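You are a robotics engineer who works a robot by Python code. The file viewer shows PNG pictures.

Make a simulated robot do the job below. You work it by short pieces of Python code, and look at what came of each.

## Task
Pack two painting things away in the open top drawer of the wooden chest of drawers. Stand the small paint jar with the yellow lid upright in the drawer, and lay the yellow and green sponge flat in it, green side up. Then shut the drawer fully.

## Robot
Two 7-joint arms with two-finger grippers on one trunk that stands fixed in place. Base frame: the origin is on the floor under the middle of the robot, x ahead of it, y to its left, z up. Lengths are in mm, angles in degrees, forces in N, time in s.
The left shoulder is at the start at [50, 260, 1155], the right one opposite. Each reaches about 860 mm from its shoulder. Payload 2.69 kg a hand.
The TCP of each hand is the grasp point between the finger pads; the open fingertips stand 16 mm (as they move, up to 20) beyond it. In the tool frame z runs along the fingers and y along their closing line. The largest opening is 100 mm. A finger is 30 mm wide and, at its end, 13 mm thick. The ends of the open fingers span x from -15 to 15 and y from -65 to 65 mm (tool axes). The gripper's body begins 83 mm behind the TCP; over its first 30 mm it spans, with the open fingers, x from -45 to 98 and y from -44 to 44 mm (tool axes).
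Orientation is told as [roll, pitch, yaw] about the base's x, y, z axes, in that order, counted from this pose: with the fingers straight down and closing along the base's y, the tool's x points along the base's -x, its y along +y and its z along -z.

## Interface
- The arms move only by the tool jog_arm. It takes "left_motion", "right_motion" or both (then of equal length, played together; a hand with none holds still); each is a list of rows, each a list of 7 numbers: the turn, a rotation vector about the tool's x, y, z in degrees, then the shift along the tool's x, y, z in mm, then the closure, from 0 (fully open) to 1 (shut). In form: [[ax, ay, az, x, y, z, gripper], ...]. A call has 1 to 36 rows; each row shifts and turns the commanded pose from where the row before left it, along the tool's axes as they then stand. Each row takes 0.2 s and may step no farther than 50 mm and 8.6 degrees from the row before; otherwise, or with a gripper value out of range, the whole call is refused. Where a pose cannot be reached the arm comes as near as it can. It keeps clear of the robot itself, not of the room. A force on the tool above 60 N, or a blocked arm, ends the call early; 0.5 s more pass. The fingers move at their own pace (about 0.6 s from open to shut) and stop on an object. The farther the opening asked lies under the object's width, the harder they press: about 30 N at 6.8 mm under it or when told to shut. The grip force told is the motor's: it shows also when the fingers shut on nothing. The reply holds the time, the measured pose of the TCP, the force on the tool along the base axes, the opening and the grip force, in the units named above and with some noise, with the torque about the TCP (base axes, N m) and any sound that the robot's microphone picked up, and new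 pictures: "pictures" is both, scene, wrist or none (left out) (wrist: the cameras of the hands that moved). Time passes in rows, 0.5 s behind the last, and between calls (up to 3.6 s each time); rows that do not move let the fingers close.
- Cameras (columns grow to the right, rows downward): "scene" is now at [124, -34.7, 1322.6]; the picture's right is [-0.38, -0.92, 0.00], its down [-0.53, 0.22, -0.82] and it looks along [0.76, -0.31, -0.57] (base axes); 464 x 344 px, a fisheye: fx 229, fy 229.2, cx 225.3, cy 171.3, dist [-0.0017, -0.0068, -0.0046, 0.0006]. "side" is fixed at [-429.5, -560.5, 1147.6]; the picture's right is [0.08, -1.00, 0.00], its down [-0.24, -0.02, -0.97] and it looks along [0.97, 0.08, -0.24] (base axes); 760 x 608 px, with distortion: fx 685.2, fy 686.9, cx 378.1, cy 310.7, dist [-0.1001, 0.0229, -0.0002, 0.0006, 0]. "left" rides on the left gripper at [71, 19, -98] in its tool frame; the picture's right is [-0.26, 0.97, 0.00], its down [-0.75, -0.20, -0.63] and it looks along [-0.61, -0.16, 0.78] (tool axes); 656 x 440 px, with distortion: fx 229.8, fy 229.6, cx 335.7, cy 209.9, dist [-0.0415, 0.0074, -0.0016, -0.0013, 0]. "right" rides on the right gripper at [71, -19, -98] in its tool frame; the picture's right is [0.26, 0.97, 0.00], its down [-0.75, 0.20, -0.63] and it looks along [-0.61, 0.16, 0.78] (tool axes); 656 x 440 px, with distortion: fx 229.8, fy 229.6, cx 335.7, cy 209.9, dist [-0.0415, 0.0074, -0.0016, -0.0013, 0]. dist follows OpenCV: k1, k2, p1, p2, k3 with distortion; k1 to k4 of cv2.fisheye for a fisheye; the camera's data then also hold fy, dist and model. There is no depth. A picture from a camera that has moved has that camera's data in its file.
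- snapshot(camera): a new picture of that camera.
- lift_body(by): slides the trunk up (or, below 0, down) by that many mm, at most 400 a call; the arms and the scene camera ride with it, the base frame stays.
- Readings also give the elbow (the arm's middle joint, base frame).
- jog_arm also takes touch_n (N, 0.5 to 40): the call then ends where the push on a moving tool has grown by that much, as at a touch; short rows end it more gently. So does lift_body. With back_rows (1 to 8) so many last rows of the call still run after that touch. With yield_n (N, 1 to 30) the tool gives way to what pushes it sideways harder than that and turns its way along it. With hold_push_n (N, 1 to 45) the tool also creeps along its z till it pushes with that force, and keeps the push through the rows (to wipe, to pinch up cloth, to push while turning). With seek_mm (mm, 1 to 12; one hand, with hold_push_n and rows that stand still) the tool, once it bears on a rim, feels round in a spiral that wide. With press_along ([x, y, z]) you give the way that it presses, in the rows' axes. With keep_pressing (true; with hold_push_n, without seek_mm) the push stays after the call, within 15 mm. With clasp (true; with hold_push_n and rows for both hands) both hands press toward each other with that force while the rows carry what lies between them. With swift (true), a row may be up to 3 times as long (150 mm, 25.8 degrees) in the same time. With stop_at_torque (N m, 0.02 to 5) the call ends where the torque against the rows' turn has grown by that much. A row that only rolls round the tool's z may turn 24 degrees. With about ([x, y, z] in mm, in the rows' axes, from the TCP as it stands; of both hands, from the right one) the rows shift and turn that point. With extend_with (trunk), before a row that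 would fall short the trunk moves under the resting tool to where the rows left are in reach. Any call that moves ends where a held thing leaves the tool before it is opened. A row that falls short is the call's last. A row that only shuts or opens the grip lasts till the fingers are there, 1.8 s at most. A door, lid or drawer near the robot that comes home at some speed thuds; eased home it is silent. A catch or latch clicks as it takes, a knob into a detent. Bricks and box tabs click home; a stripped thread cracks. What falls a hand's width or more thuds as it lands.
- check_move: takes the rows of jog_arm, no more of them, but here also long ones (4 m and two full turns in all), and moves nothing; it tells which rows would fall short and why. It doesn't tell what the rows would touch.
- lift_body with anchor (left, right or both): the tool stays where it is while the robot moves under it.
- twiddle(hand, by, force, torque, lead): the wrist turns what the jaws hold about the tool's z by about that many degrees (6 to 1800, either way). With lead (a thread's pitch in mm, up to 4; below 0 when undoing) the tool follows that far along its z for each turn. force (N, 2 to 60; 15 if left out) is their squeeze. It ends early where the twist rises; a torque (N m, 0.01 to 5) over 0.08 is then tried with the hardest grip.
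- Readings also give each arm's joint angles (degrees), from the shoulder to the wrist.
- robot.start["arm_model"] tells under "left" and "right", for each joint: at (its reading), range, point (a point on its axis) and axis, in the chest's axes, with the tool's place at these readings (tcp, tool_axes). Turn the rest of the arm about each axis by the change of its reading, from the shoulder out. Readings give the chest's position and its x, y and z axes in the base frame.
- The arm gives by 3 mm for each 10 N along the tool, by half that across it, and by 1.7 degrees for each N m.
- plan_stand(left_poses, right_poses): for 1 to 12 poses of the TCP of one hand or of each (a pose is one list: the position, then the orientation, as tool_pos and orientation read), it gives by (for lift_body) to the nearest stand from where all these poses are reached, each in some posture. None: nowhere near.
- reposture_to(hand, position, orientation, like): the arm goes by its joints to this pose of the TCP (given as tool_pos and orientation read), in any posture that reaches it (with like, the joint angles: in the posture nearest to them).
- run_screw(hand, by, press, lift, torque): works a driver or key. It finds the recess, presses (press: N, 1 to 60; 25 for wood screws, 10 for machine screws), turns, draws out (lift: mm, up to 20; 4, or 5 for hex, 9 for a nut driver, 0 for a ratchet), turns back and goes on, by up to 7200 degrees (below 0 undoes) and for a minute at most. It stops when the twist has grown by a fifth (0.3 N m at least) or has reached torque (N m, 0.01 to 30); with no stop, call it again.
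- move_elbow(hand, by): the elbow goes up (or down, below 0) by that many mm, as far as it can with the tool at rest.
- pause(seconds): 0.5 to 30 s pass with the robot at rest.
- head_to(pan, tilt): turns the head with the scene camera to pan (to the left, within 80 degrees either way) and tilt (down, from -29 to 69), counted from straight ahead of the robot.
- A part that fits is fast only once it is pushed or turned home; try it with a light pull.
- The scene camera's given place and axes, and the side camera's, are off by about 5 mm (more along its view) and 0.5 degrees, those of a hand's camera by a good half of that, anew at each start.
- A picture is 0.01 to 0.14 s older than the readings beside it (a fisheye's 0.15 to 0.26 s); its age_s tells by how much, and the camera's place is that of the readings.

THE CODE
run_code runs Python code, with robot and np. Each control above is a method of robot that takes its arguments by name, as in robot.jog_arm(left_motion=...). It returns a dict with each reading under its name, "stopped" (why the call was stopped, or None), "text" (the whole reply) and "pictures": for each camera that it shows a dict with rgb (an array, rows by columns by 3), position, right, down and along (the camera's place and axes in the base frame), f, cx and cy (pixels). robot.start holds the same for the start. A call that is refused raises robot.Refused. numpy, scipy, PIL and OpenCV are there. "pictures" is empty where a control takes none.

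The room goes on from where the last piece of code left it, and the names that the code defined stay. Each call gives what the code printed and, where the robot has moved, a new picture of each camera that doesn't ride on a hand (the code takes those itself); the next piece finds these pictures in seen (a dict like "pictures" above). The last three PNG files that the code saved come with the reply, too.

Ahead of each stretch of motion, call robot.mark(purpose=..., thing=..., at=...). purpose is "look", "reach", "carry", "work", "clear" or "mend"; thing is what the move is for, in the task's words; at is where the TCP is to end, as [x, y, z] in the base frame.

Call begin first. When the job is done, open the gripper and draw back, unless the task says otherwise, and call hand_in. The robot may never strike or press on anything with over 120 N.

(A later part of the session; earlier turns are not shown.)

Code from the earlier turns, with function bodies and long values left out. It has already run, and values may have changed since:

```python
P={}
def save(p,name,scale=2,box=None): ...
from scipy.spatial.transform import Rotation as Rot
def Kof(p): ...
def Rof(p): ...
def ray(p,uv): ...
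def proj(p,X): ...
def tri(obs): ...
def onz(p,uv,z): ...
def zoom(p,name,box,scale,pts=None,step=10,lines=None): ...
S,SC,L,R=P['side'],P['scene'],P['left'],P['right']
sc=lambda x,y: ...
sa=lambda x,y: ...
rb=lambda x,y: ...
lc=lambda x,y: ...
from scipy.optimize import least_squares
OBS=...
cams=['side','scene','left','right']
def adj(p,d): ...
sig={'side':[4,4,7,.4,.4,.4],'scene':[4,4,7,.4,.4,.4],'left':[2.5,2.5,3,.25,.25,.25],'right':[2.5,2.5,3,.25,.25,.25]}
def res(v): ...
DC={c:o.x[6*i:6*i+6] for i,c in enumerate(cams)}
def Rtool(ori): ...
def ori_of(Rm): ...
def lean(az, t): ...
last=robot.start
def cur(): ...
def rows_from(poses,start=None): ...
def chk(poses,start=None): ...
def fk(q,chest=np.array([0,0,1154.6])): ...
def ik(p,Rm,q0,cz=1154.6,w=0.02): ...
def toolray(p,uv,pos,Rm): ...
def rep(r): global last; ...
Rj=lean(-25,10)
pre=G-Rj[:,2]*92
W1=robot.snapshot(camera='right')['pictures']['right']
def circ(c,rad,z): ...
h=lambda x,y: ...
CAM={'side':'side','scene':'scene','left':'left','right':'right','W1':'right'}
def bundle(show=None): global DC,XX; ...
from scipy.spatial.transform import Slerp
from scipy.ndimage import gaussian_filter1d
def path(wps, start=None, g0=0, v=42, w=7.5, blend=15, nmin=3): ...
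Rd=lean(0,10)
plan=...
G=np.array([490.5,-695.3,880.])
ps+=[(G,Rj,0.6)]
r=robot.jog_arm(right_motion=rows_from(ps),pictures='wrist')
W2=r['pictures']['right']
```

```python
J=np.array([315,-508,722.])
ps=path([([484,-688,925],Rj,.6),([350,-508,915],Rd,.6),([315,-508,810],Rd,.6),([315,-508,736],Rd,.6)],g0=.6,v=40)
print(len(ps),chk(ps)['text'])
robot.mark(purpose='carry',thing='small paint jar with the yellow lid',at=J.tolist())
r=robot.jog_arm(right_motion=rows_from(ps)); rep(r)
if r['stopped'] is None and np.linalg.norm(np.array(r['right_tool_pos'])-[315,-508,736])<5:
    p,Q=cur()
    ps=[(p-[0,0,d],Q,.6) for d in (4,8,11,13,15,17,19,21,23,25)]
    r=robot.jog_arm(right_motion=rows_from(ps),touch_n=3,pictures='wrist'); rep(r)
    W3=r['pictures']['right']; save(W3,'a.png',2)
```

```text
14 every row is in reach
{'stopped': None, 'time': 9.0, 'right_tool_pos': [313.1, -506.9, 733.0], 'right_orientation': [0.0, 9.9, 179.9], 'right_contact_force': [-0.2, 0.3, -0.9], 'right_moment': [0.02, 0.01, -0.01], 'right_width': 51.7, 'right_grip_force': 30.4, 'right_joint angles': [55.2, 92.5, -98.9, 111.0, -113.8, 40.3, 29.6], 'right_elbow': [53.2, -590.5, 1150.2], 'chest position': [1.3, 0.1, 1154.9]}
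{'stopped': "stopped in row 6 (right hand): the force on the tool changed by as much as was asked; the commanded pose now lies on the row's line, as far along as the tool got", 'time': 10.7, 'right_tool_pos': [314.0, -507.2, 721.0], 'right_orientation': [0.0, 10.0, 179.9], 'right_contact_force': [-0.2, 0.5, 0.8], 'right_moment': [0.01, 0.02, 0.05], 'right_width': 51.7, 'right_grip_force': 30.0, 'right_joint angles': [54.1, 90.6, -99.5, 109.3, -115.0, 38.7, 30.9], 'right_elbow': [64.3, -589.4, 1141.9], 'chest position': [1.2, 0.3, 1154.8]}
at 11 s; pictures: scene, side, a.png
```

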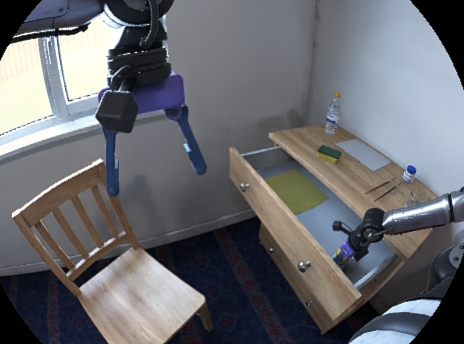

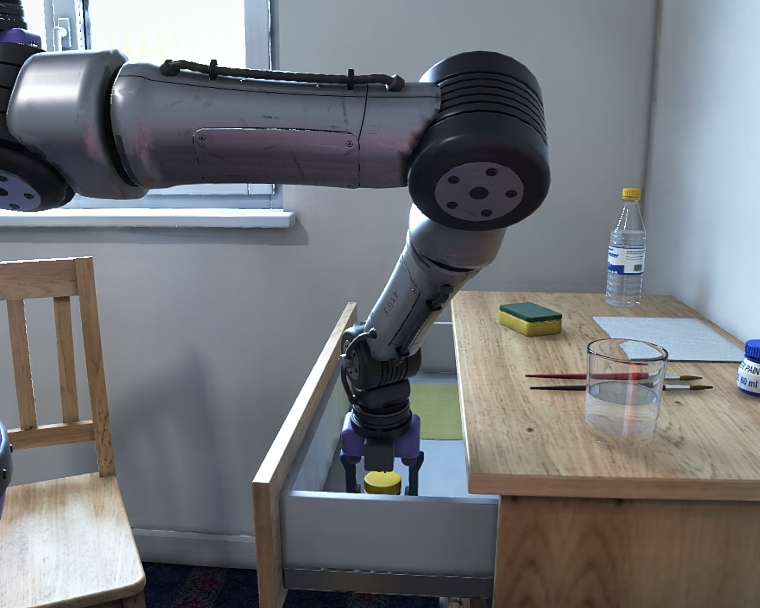

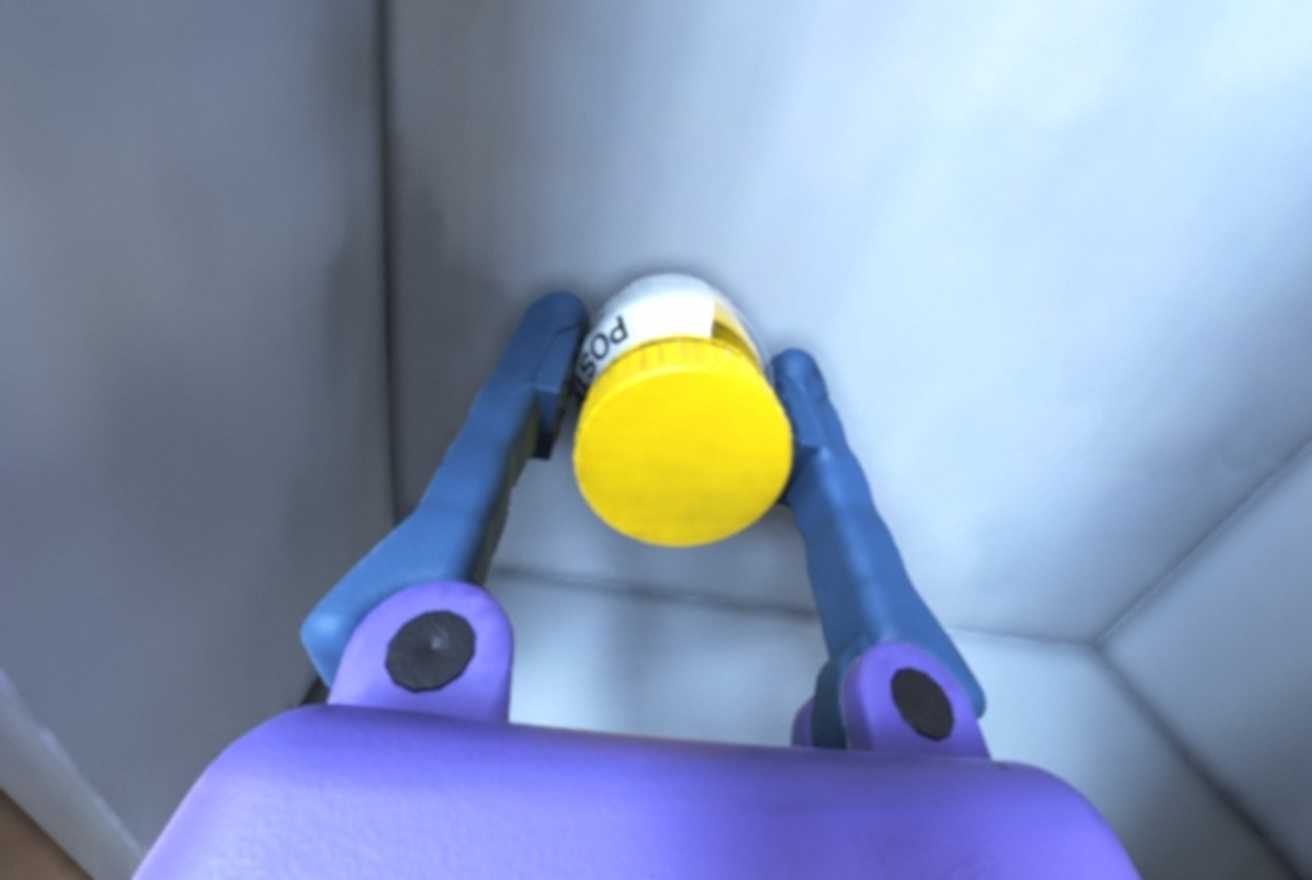

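```python
S2=seen['side']
q=[XX[k] for k in ('sp_ff','sp_fb','sp_nb','sp_nf','sp_ff')]
zoom(adj(S2,DC['side']),'a.png',(485,290,575,345),14,lines=[q])
for az,t in [(-3,52),(0,52),(0,55),(3,55),(3,58),(6,60),(8,62)]:
    Rs=lean(az,t)
    plan=[([315,-508,810],Rd,0),([390,-508,900],lean(0,22),0),([510,-640,935],lean(az,45),0),([595,-725,915],Rs,0),([643,-728,876],Rs,0),([625,-715,915],Rs,1),([500,-508,900],lean(0,t),1),([485,-508,717],lean(0,t),1)]
    print(az,t,chk(plan)['text'])
```

```text
-3 52 every row is in reach
0 52 right hand would fall short: row 5 (row 5: the arm is stretched; short by 3.0 mm and 0.0 degrees; another posture of the arm reaches the last pose; with extend_with the robot looks for a place from which the rows are in reach)
0 55 every row is in reach
3 55 right hand would fall short: row 5 (row 5: the arm is stretched; short by 9.0 mm and 0.0 degrees; another posture of the arm reaches the last pose; with extend_with the robot looks for a place from which the rows are in reach)
3 58 right hand would fall short: row 5 (row 5: the arm is stretched; short by 8.0 mm and 0.0 degrees; another posture of the arm reaches the last pose; with extend_with the robot looks for a place from which the rows are in reach)
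6 60 right hand would fall short: row 5 (row 5: the arm is stretched; short by 18.0 mm and 0.0 degrees; another posture of the arm reaches the last pose; with extend_with the robot looks for a place from which the rows are in reach)
8 62 right hand would fall short: row 5 (row 5: the arm is stretched; short by 25.0 mm and 0.0 degrees; another posture of the arm reaches the last pose; with extend_with the robot looks for a place from which the rows are in reach)
at 11 s; pictures: scene, side, a.png
```

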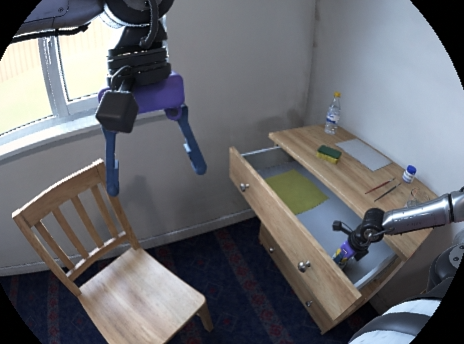

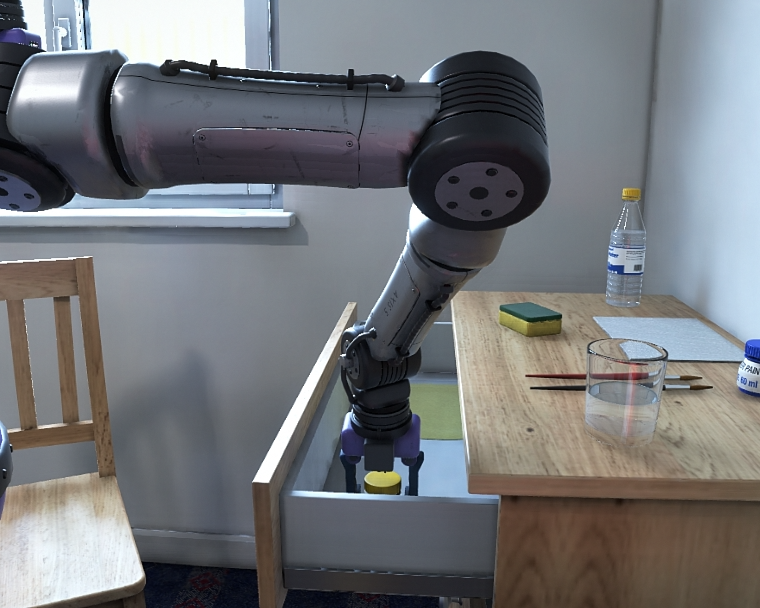

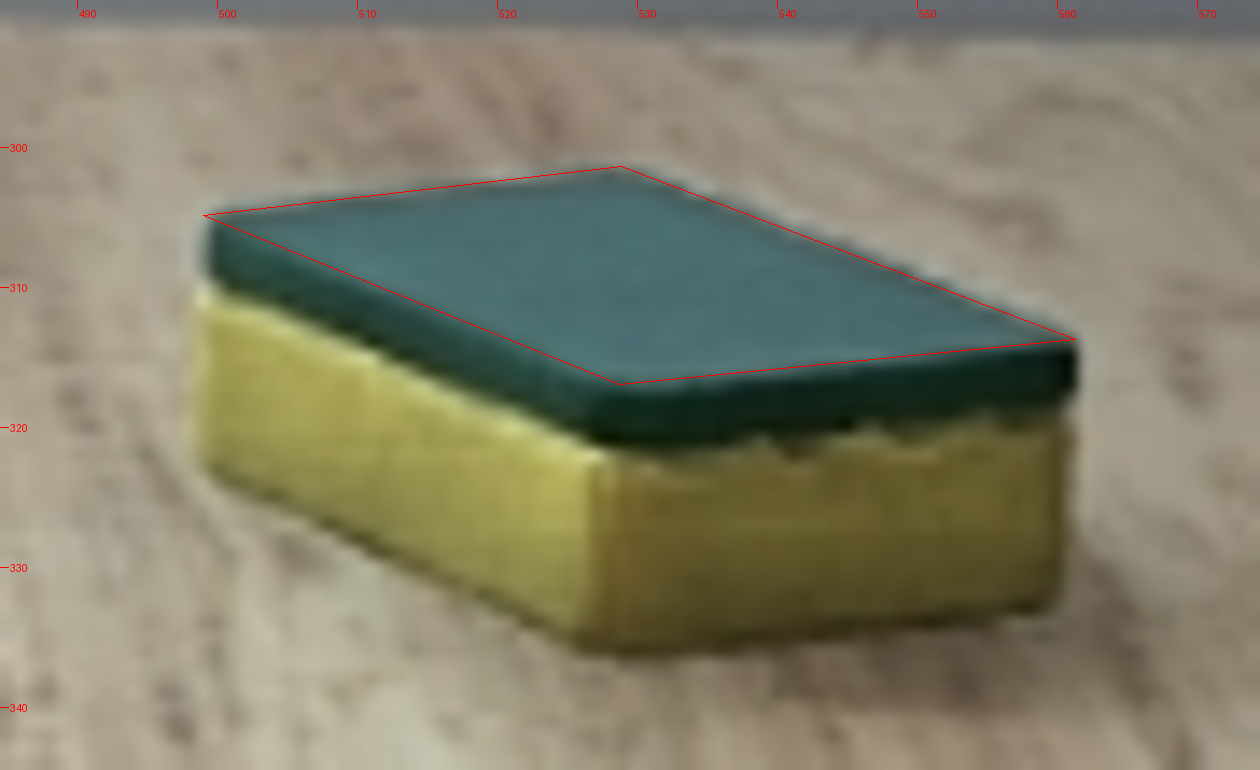

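```python
p,Q=cur()
robot.mark(purpose='clear',thing='small paint jar with the yellow lid',at=p.tolist())
r=robot.jog_arm(right_motion=[[0,0,0,0,0,0,0.2]]); rep(r)
Rs=lean(3,56)
if r['right_width']>72:
    ps=path([([316,-508,805],Rd,.2),([400,-514,908],lean(0,25),.1),([500,-645,930],lean(2,47),0),([590,-728,918],Rs,0)],g0=.2,v=42)
    c=chk(ps)['text'];print(len(ps),c)
    if c.startswith('every'):
        robot.mark(purpose='reach',thing='yellow and green sponge',at=[590,-728,918])
        r=robot.jog_arm(right_motion=rows_from(ps)); rep(r)
        if r['stopped'] is None:
            r=robot.lift_body(by=-90,anchor='right'); rep(r)
        W4=robot.snapshot(camera='right')['pictures']['right']
        zoom(adj(W4,DC['right']),'a.png',(200,20,500,260),4,step=20,lines=[q])
```

```text
{'stopped': None, 'time': 11.5, 'right_tool_pos': [314.1, -507.2, 721.0], 'right_orientation': [0.0, 10.1, -179.6], 'right_contact_force': [0.4, 0.0, 0.4], 'right_mean force': [0.38, 0.1, -0.15], 'right_moment': [0.04, 0.02, -0.02], 'right_width': 80.5, 'right_grip_force': 0.1, 'right_joint angles': [54.1, 90.7, -99.5, 109.2, -114.9, 38.6, 30.2], 'right_elbow': [61.1, -590.5, 1140.9], 'chest position': [1.2, 0.2, 1154.9]}
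15 every row is in reach
{'stopped': None, 'time': 14.9, 'right_tool_pos': [589.6, -729.1, 917.6], 'right_orientation': [-0.1, 55.9, -177.5], 'right_contact_force': [0.9, 0.2, -0.2], 'right_moment': [0.02, 0.01, -0.03], 'right_width': 99.7, 'right_grip_force': 0.1, 'right_joint angles': [65.8, 72.6, -80.3, 44.6, -35.2, 34.8, -63.7], 'right_elbow': [161.9, -568.7, 1111.8], 'chest position': [1.3, 0.1, 1155.3]}
{'stopped': None, 'time': 16.9, 'right_tool_pos': [587.4, -729.4, 918.6], 'right_orientation': [0.1, 56.1, -177.5], 'right_contact_force': [0.1, 0.0, -0.8], 'right_moment': [-0.01, 0.01, -0.01], 'right_width': 99.7, 'right_grip_force': 0.1, 'right_joint angles': [80.7, 77.1, -83.9, 50.8, -51.8, 40.6, -47.8], 'right_elbow': [143.4, -575.1, 1053.7], 'chest position': [-0.3, -0.3, 1065.5]}
at 17 s; pictures: scene, side, a.png
```

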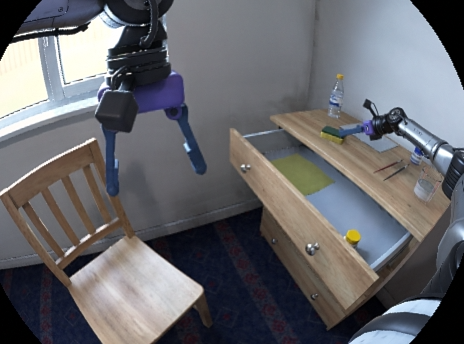

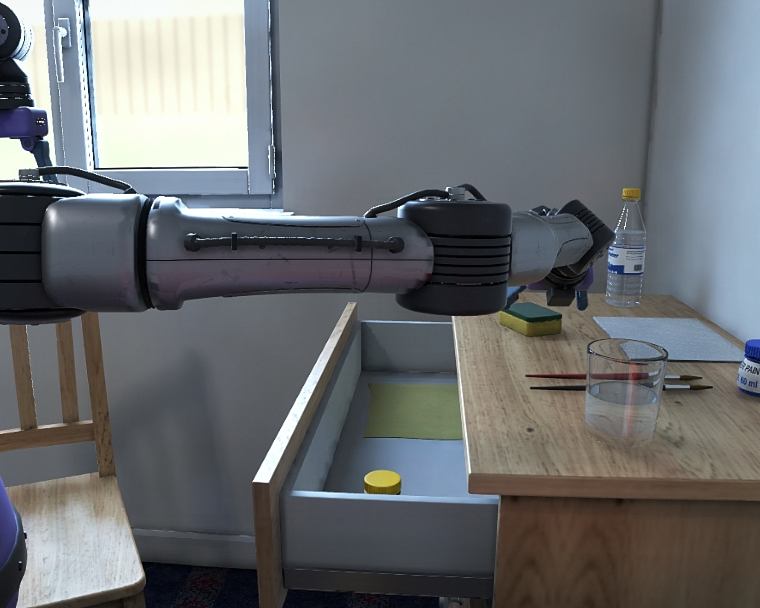

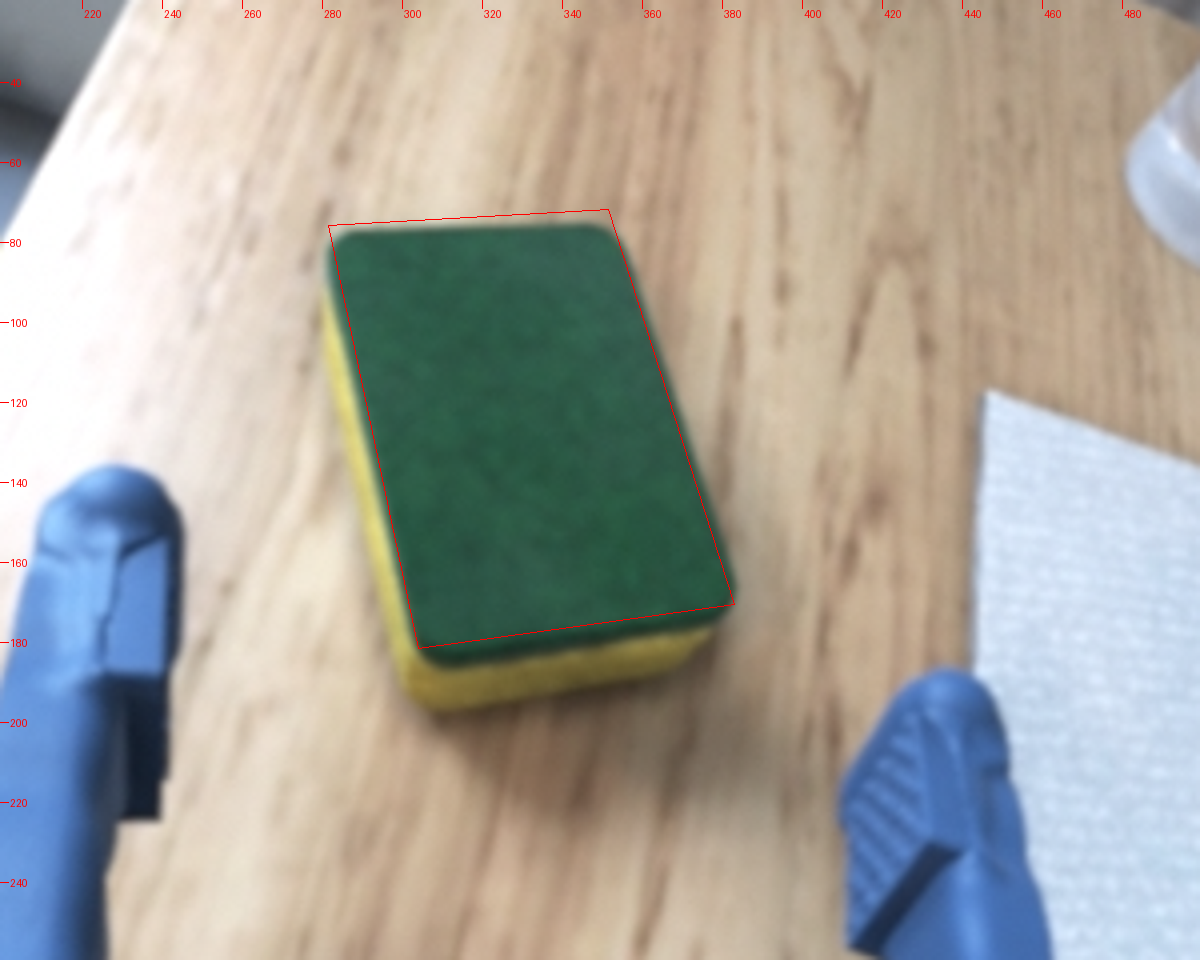

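```python
z4=lambda x,y:(200+x/4-.5,20+y/4-.5)
P['W2']=W2;P['W4']=W4;CAM['W2']='right';CAM['W4']='right'
OBS['paper'].append(('W4',z4(986,388)));OBS['black'].append(('W2',h(688,597)));OBS['cnf'].append(('W2',h(232,209)));OBS['lid'].append(('W2',h(681,452)))
OBS['paper2']=[('W1',h(974,184)),('W2',h(1130,245)),('left',(53.5,230.3)),('scene',sc(817,506))]
bundle(['lid','paper','paper2','black','cnf','tnf','tff','fno','ffo','knob'])
A4=adj(W4,DC['right'])
C=np.array([onz(A4,z4(*uv),881) for uv in [(329,234),(609,223),(737,606),(420,650)]]);print(C,C.mean(0))
ax=(C[0]+C[1]-C[2]-C[3])/2;ang=np.degrees(np.arctan2(ax[1],ax[0]));print(np.linalg.norm(ax),ang,np.linalg.norm(C[0]+C[3]-C[1]-C[2])/2)
Rsp=Rot.from_euler('z',ang,degrees=True).as_matrix();csp=C.mean(0)-[0,0,15]
def clear(p,Q):
    out=[]
    for s in (-1,1):
        pts=np.array([[x,s*(49.5+z*.25+(4 if z<-20 else 0)),z] for x in np.linspace(-14,14,9) for z in np.linspace(-60,14,38)])@Q.T+p
        d=np.abs((pts-csp)@Rsp)-[45,30,15]; out.append(round(float((np.linalg.norm(np.maximum(d,0),axis=1)+np.minimum(d.max(1),0)).min()),1))
    return out
for az,t,x,y in [(3,56,640,-726),(5,56,640,-726),(7,56,638,-726),(7,58,640,-726),(9,58,638,-726),(10,60,638,-727)]:
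    Q=lean(az,t);g=np.array([x,y,876.])
    plan=[(g,Q,0),([620,-715,912],Q,1),([505,-512,900],lean(0,t),1),([490,-508,717],lean(0,t),1),([470,-508,790],lean(0,t),0),([470,-495,875],lean(-10,t),1),([470,-340,870],lean(-55,50),1),([470,-350,780],lean(-70,50),1),([470,-585,780],lean(-70,50),1)]
    print(az,t,clear(g,Q),np.linalg.norm(g-205*Q[:,2]-[50,-260,1065]).round(),chk(plan)['text'])
```

```text
{'side': [-1.11, 1.32, 0.92, -0.08, -0.14, -0.08], 'scene': [0.29, -0.28, 3.68, 0.58, 0.08, -0.41], 'left': [0.03, -0.42, -6.51, -0.24, -0.0, -0.0], 'right': [1.61, 1.78, 0.05, -0.2, 0.06, 0.2]} 0.7117709134952104
lid [ 490.5 -696.4  911.7]
paper [ 740.8 -841.   851.9]
paper2 [ 498.7 -841.1  851.2]
black [ 376.8 -683.3  850.9]
cnf [ 568.1 -456.5  691.4]
tnf [ 149.9 -597.7  849.2]
tff [ 948.6 -599.7  847.7]
fno [ 162.4 -388.7  824.7]
ffo [ 936.8 -389.2  822.7]
knob [ 347.4 -365.2  742.7]
[[ 691.1 -673.5  881. ]
 [ 718.2 -727.5  881. ]
 [ 635.6 -768.   881. ]
 [ 609.4 -711.6  881. ]] [ 663.575 -720.15   881.   ]
91.06652787934772 25.566134632283752 61.29651295139069
3 56 [16.4, 7.0] 639.0 every row is in reach
5 56 [17.7, 6.9] 643.0 every row is in reach
7 56 [19.8, 7.1] 647.0 every row is in reach
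7 58 [19.0, 6.9] 647.0 every row is in reach
9 58 [21.1, 7.1] 650.0 every row is in reach
10 60 [20.8, 8.0] 653.0 right hand would fall short: row 1 (row 1: the arm is stretched; short by 3.0 mm and 0.0 degrees; another posture of the arm reaches the last pose; with extend_with the robot looks for a place from which the rows are in reach)
at 17 s; pictures: scene, side
```

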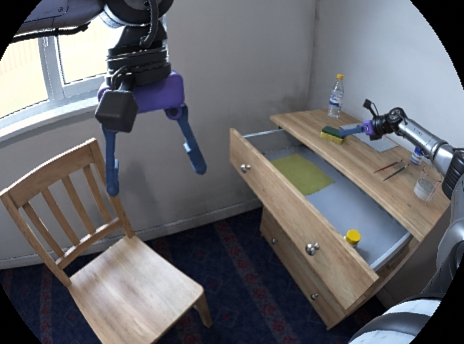

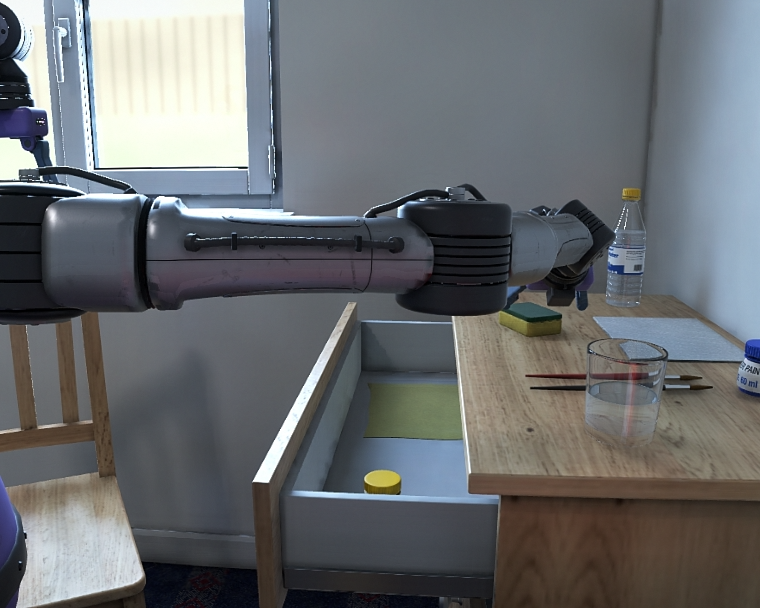

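```python
Rs=lean(5,56);GS=np.array([642,-726,876.])
ps=path([(GS,Rs,0)],v=22)
ps+=[(GS,Rs,.25),(GS,Rs,.5)]
robot.mark(purpose='reach',thing='yellow and green sponge',at=GS.tolist())
r=robot.jog_arm(right_motion=rows_from(ps),pictures='wrist'); rep(r)
W5=r['pictures']['right']; save(W5,'a.png',2)
```

```text
{'stopped': None, 'time': 19.7, 'right_tool_pos': [642.7, -725.5, 875.5], 'right_orientation': [-0.5, 56.0, -175.2], 'right_contact_force': [1.0, 0.8, 2.0], 'right_mean force': [0.02, 0.18, 0.76], 'right_moment': [0.03, -0.01, -0.02], 'right_width': 48.6, 'right_grip_force': 5.1, 'right_joint angles': [76.6, 58.9, -78.3, 22.0, -43.5, 48.2, -64.7], 'right_elbow': [235.8, -533.4, 1027.7], 'chest position': [-0.3, -0.1, 1065.5]}
at 20 s; pictures: scene, side, a.png
```

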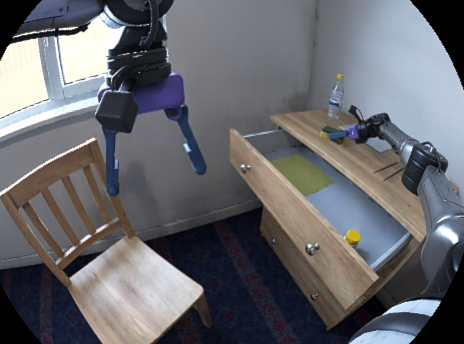

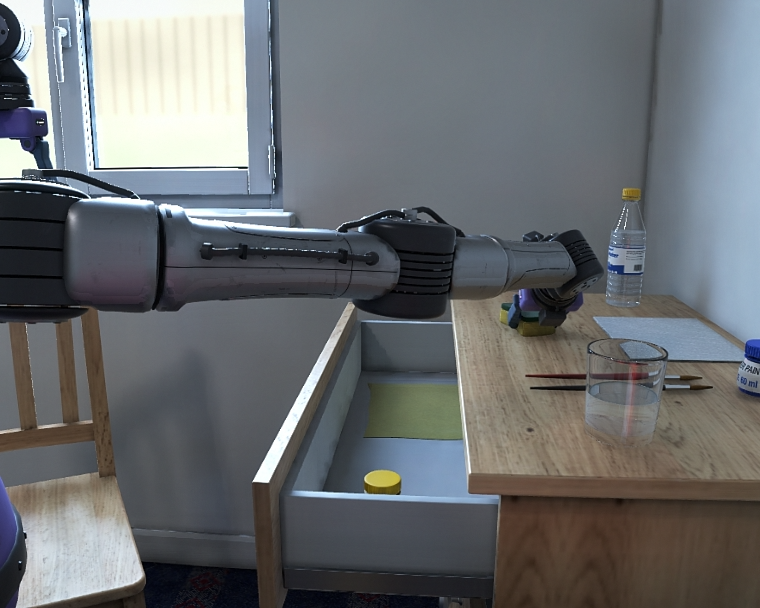

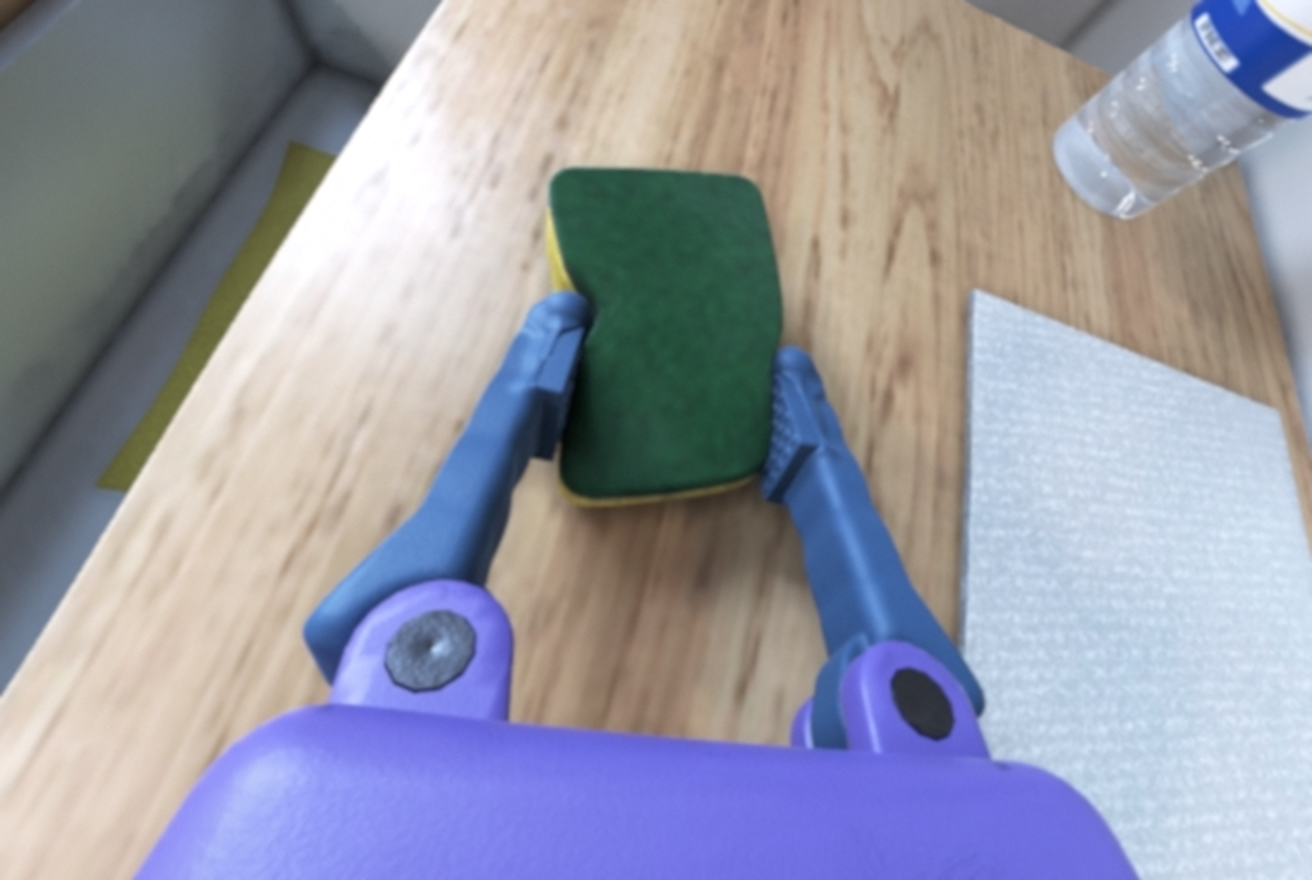

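```python
Rp=lean(0,56)
wps=[([622,-712,915],Rs,.5),([515,-512,905],Rp,.5),([496,-508,810],Rp,.5),([492,-508,730],Rp,.5)]
ps=path(wps,g0=.5,v=38)
print(len(ps),chk(ps)['text'])
qq=np.array(last['right_joint angles'])
for i,(p,Q,g) in enumerate(path(wps,g0=.5,v=10,w=2)):
    qq,e=ik(p,Q,qq,1065.5)
    if i%3==0: pts=fk(qq,np.array([0,0,1065.5]))[2];print(p.round(),qq.round(),round(e,1),pts[3].round(),pts[5].round())
```

```text
15 every row is in reach
[ 642. -725.  878.] [ 77.  60. -79.  24. -44.  48. -64.] 0.0 [ 228. -536. 1027.] [ 472. -741.  992.]
[ 630. -716.  900.] [ 79.  67. -82.  38. -48.  44. -55.] 0.0 [ 192. -557. 1040.] [ 460. -732. 1014.]
[ 616. -700.  913.] [ 81.  74. -84.  51. -53.  40. -47.] 0.0 [ 160. -571. 1050.] [ 447. -714. 1028.]
[ 602. -675.  913.] [ 82.  79. -87.  63. -59.  35. -37.] 0.0 [ 132. -580. 1055.] [ 433. -687. 1028.]
[ 588. -649.  912.] [ 83.  83. -88.  74. -67.  31. -26.] 0.0 [ 108. -585. 1058.] [ 419. -659. 1026.]
[ 574. -623.  911.] [ 83.  87. -90.  83. -77.  28. -15.] 0.0 [  89. -588. 1061.] [ 405. -631. 1025.]
[ 560. -597.  909.] [ 83.  90. -90.  91. -88.  27.  -2.] 0.0 [  73. -590. 1063.] [ 391. -603. 1024.]
[ 547. -571.  908.] [  83.   92.  -90.   98. -100.   27.   11.] 0.0 [  59. -591. 1064.] [ 377. -575. 1023.]
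[ 533. -545.  907.] [  83.   94.  -91.  105. -111.   28.   23.] 0.0 [  48. -591. 1065.] [ 363. -547. 1021.]
[ 520. -521.  903.] [  83.   95.  -92.  111. -120.   29.   34.] 0.0 [  40. -590. 1066.] [ 350. -522. 1017.]
[ 511. -512.  883.] [  82.   96.  -94.  113. -128.   28.   41.] 0.0 [  38. -590. 1066.] [ 341. -512.  998.]
[ 505. -510.  855.] [  80.   95.  -98.  113. -138.   24.   49.] 0.0 [  40. -590. 1064.] [ 335. -510.  970.]
[ 499. -509.  826.] [  79.   94. -103.  113. -149.   21.   60.] 0.0 [  44. -591. 1062.] [ 329. -509.  941.]
[ 496. -508.  797.] [  79.   93. -107.  111. -163.   19.   74.] 0.0 [  53. -591. 1059.] [ 326. -508.  911.]
[ 494. -508.  767.] [ 116.   91. -147.  108. -164.   17.   74.] 7.7 [  61. -590. 1052.] [ 327. -512.  891.]
[ 492. -508.  738.] [ -21.   77.   -7.  105. -164.   19.   62.] 0.0 [  41. -581.  988.] [ 322. -508.  852.]
at 20 s; pictures: scene, side
```

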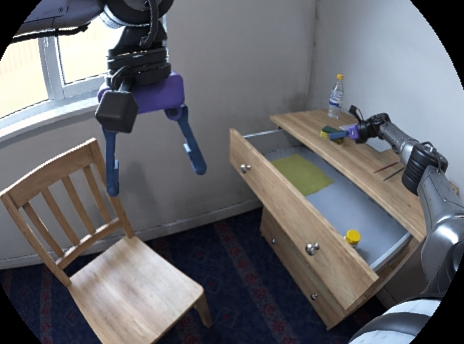

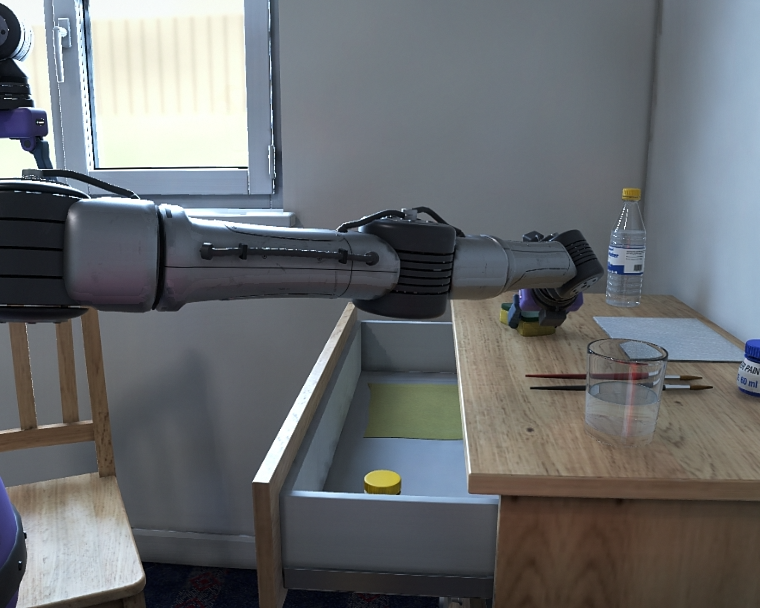

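```python
for az in (0,5):
    Rp=lean(az,56)
    wps=[([630,-710,915],Rs,.5),([600,-510,905],Rp,.5),([560,-506,775],Rp,.5),([498,-506,732],Rp,.5)]
    ps=path(wps,g0=.5,v=38)
    print(az,len(ps),chk(ps+[([492,-506,712],Rp,.5)])['text'])
    qq=np.array(last['right_joint angles'])
    for i,(p,Q,g) in enumerate(path(wps+[([492,-506,716],Rp,.5)],g0=.5,v=10,w=2)):
        qq,e=ik(p,Q,qq,1065.5)
        if i%3==0 and i>15: pts=fk(qq,np.array([0,0,1065.5]))[2];print(p.round(),qq.round(),round(e,1),pts[3].round(),pts[5].round())
A5=adj(W5,DC['right'])
print([ (onz(A5,h(*uv),881)-cur()[0]).round() for uv in [(550,168),(757,177),(765,478),(562,500)]])
print([onz(A5,h(*uv),692) for uv in [(98,486),(125,490),(290,142)]],[onz(adj(S,DC['side']),sa(*uv),692) for uv in [(534,630),(680,631),(800,638),(920,638)]])
```

```text
0 15 every row is in reach
[ 610. -577.  908.] [ 87.  81. -94.  85. -94.  27.   4.] 0.0 [ 122. -583. 1061.] [ 440. -582. 1023.]
[ 606. -547.  907.] [  87.   81.  -94.   91. -106.   28.   18.] 0.0 [ 119. -583. 1061.] [ 436. -550. 1021.]
[ 601. -521.  903.] [  87.   81.  -94.   96. -116.   30.   30.] 0.0 [ 119. -583. 1060.] [ 431. -521. 1018.]
[ 594. -510.  884.] [  84.   82.  -95.   99. -123.   28.   38.] 0.0 [ 117. -584. 1057.] [ 424. -510.  998.]
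[ 585. -508.  856.] [  81.   82.  -96.   99. -130.   25.   44.] 0.0 [ 114. -584. 1053.] [ 415. -508.  970.]
[ 576. -508.  827.] [  77.   82.  -97.   99. -139.   22.   52.] 0.0 [ 113. -584. 1048.] [ 406. -508.  942.]
[ 567. -507.  799.] [  72.   82.  -96.   99. -150.   20.   62.] 0.0 [ 114. -584. 1042.] [ 397. -507.  913.]
[ 554. -506.  774.] [  66.   82.  -94.   99. -162.   18.   73.] 0.0 [ 110. -584. 1037.] [ 384. -506.  888.]
[ 531. -506.  755.] [  24.   82.  -52.  101. -164.   19.   70.] 0.1 [  86. -585. 1014.] [ 361. -506.  870.]
[ 508. -506.  737.] [  -8.   78.  -20.  103. -164.   19.   64.] 0.0 [  58. -581.  988.] [ 338. -506.  852.]
[ 493. -506.  718.] [ -17.   73.  -11.  103. -164.   19.   58.] 0.0 [  39. -575.  965.] [ 323. -506.  832.]
5 15 every row is in reach
[ 610. -577.  908.] [ 86.  81. -93.  83. -84.  28.  -7.] 0.0 [ 122. -583. 1060.] [ 441. -592. 1023.]
[ 606. -547.  907.] [ 87.  81. -94.  89. -95.  27.   5.] 0.0 [ 119. -583. 1060.] [ 436. -562. 1021.]
[ 601. -521.  903.] [  87.   82.  -94.   94. -104.   27.   16.] 0.0 [ 117. -584. 1060.] [ 431. -535. 1018.]
[ 594. -510.  884.] [  85.   82.  -95.   96. -111.   25.   23.] 0.0 [ 115. -584. 1058.] [ 424. -525.  998.]
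[ 585. -508.  856.] [  82.   82.  -97.   97. -117.   21.   28.] 0.0 [ 112. -585. 1054.] [ 416. -523.  970.]
[ 576. -508.  827.] [  78.   82.  -98.   97. -125.   17.   36.] 0.0 [ 111. -585. 1049.] [ 407. -522.  942.]
[ 567. -507.  799.] [  72.   82.  -96.   97. -136.   14.   46.] 0.0 [ 111. -584. 1043.] [ 398. -522.  913.]
[ 554. -506.  774.] [  64.   82.  -92.   97. -151.   12.   59.] 0.0 [ 107. -584. 1037.] [ 385. -521.  888.]
[ 531. -506.  755.] [  45.   84.  -76.   99. -164.   12.   70.] 0.1 [  92. -586. 1030.] [ 362. -521.  870.]
[ 508. -506.  737.] [  -1.   82.  -30.  101. -164.   12.   65.] 0.0 [  66. -585. 1008.] [ 339. -521.  852.]
[ 493. -506.  718.] [ -15.   78.  -17.  101. -164.   12.   60.] 0.0 [  49. -581.  987.] [ 324. -521.  832.]
[array([54., 50.,  6.]), array([79., -9.,  6.]), array([-15., -28.,   6.]), array([-34.,  18.,   6.])]
[array([ 569.1, -459.6,  692. ]), array([ 570.6, -472.6,  692. ]), array([ 816.5, -441. ,  692. ])] [array([ 566. , -456.9,  692. ]), array([ 569.5, -514.5,  692. ]), array([ 566.4, -561.8,  692. ]), array([ 569.6, -608.9,  692. ])]
at 20 s; pictures: scene, side
```

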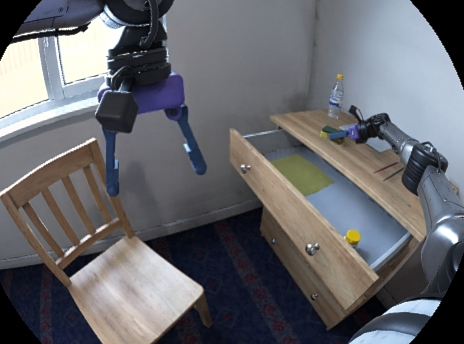

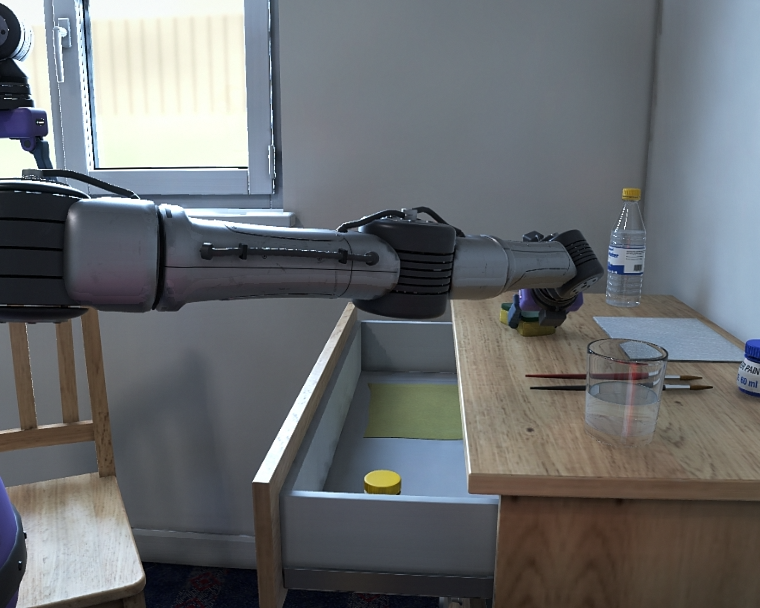

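```python
Rp=lean(2,56);SP=np.array([488,-506,717.])
wps=[([630,-710,915],Rs,.5),([600,-510,906],Rp,.5),([560,-506,778],Rp,.5),([490,-506,732],Rp,.5)]
ps=path(wps,g0=.5,v=32)
c=chk(ps)['text'];print(len(ps),c)
if c.startswith('every'):
    robot.mark(purpose='carry',thing='yellow and green sponge',at=SP.tolist())
    r=robot.jog_arm(right_motion=rows_from(ps),pictures='wrist'); rep(r)
    W6=r['pictures']['right']; save(W6,'a.png',2)
    L6=robot.snapshot(camera='left')['pictures']['left']; save(L6,'b.png',3,(0,0,330,300))
```

```text
17 every row is in reach
{'stopped': None, 'time': 24.4, 'right_tool_pos': [490.3, -506.3, 731.2], 'right_orientation': [0.1, 55.9, -177.7], 'right_contact_force': [-0.1, -0.3, 0.1], 'right_moment': [0.0, 0.03, 0.01], 'right_width': 48.3, 'right_grip_force': 4.8, 'right_joint angles': [-21.0, 77.9, -8.9, 104.3, -163.7, 15.9, 61.1], 'right_elbow': [43.0, -581.8, 990.0], 'chest position': [0.0, -0.2, 1064.4]}
at 24 s; pictures: scene, side, a.png, b.png
```

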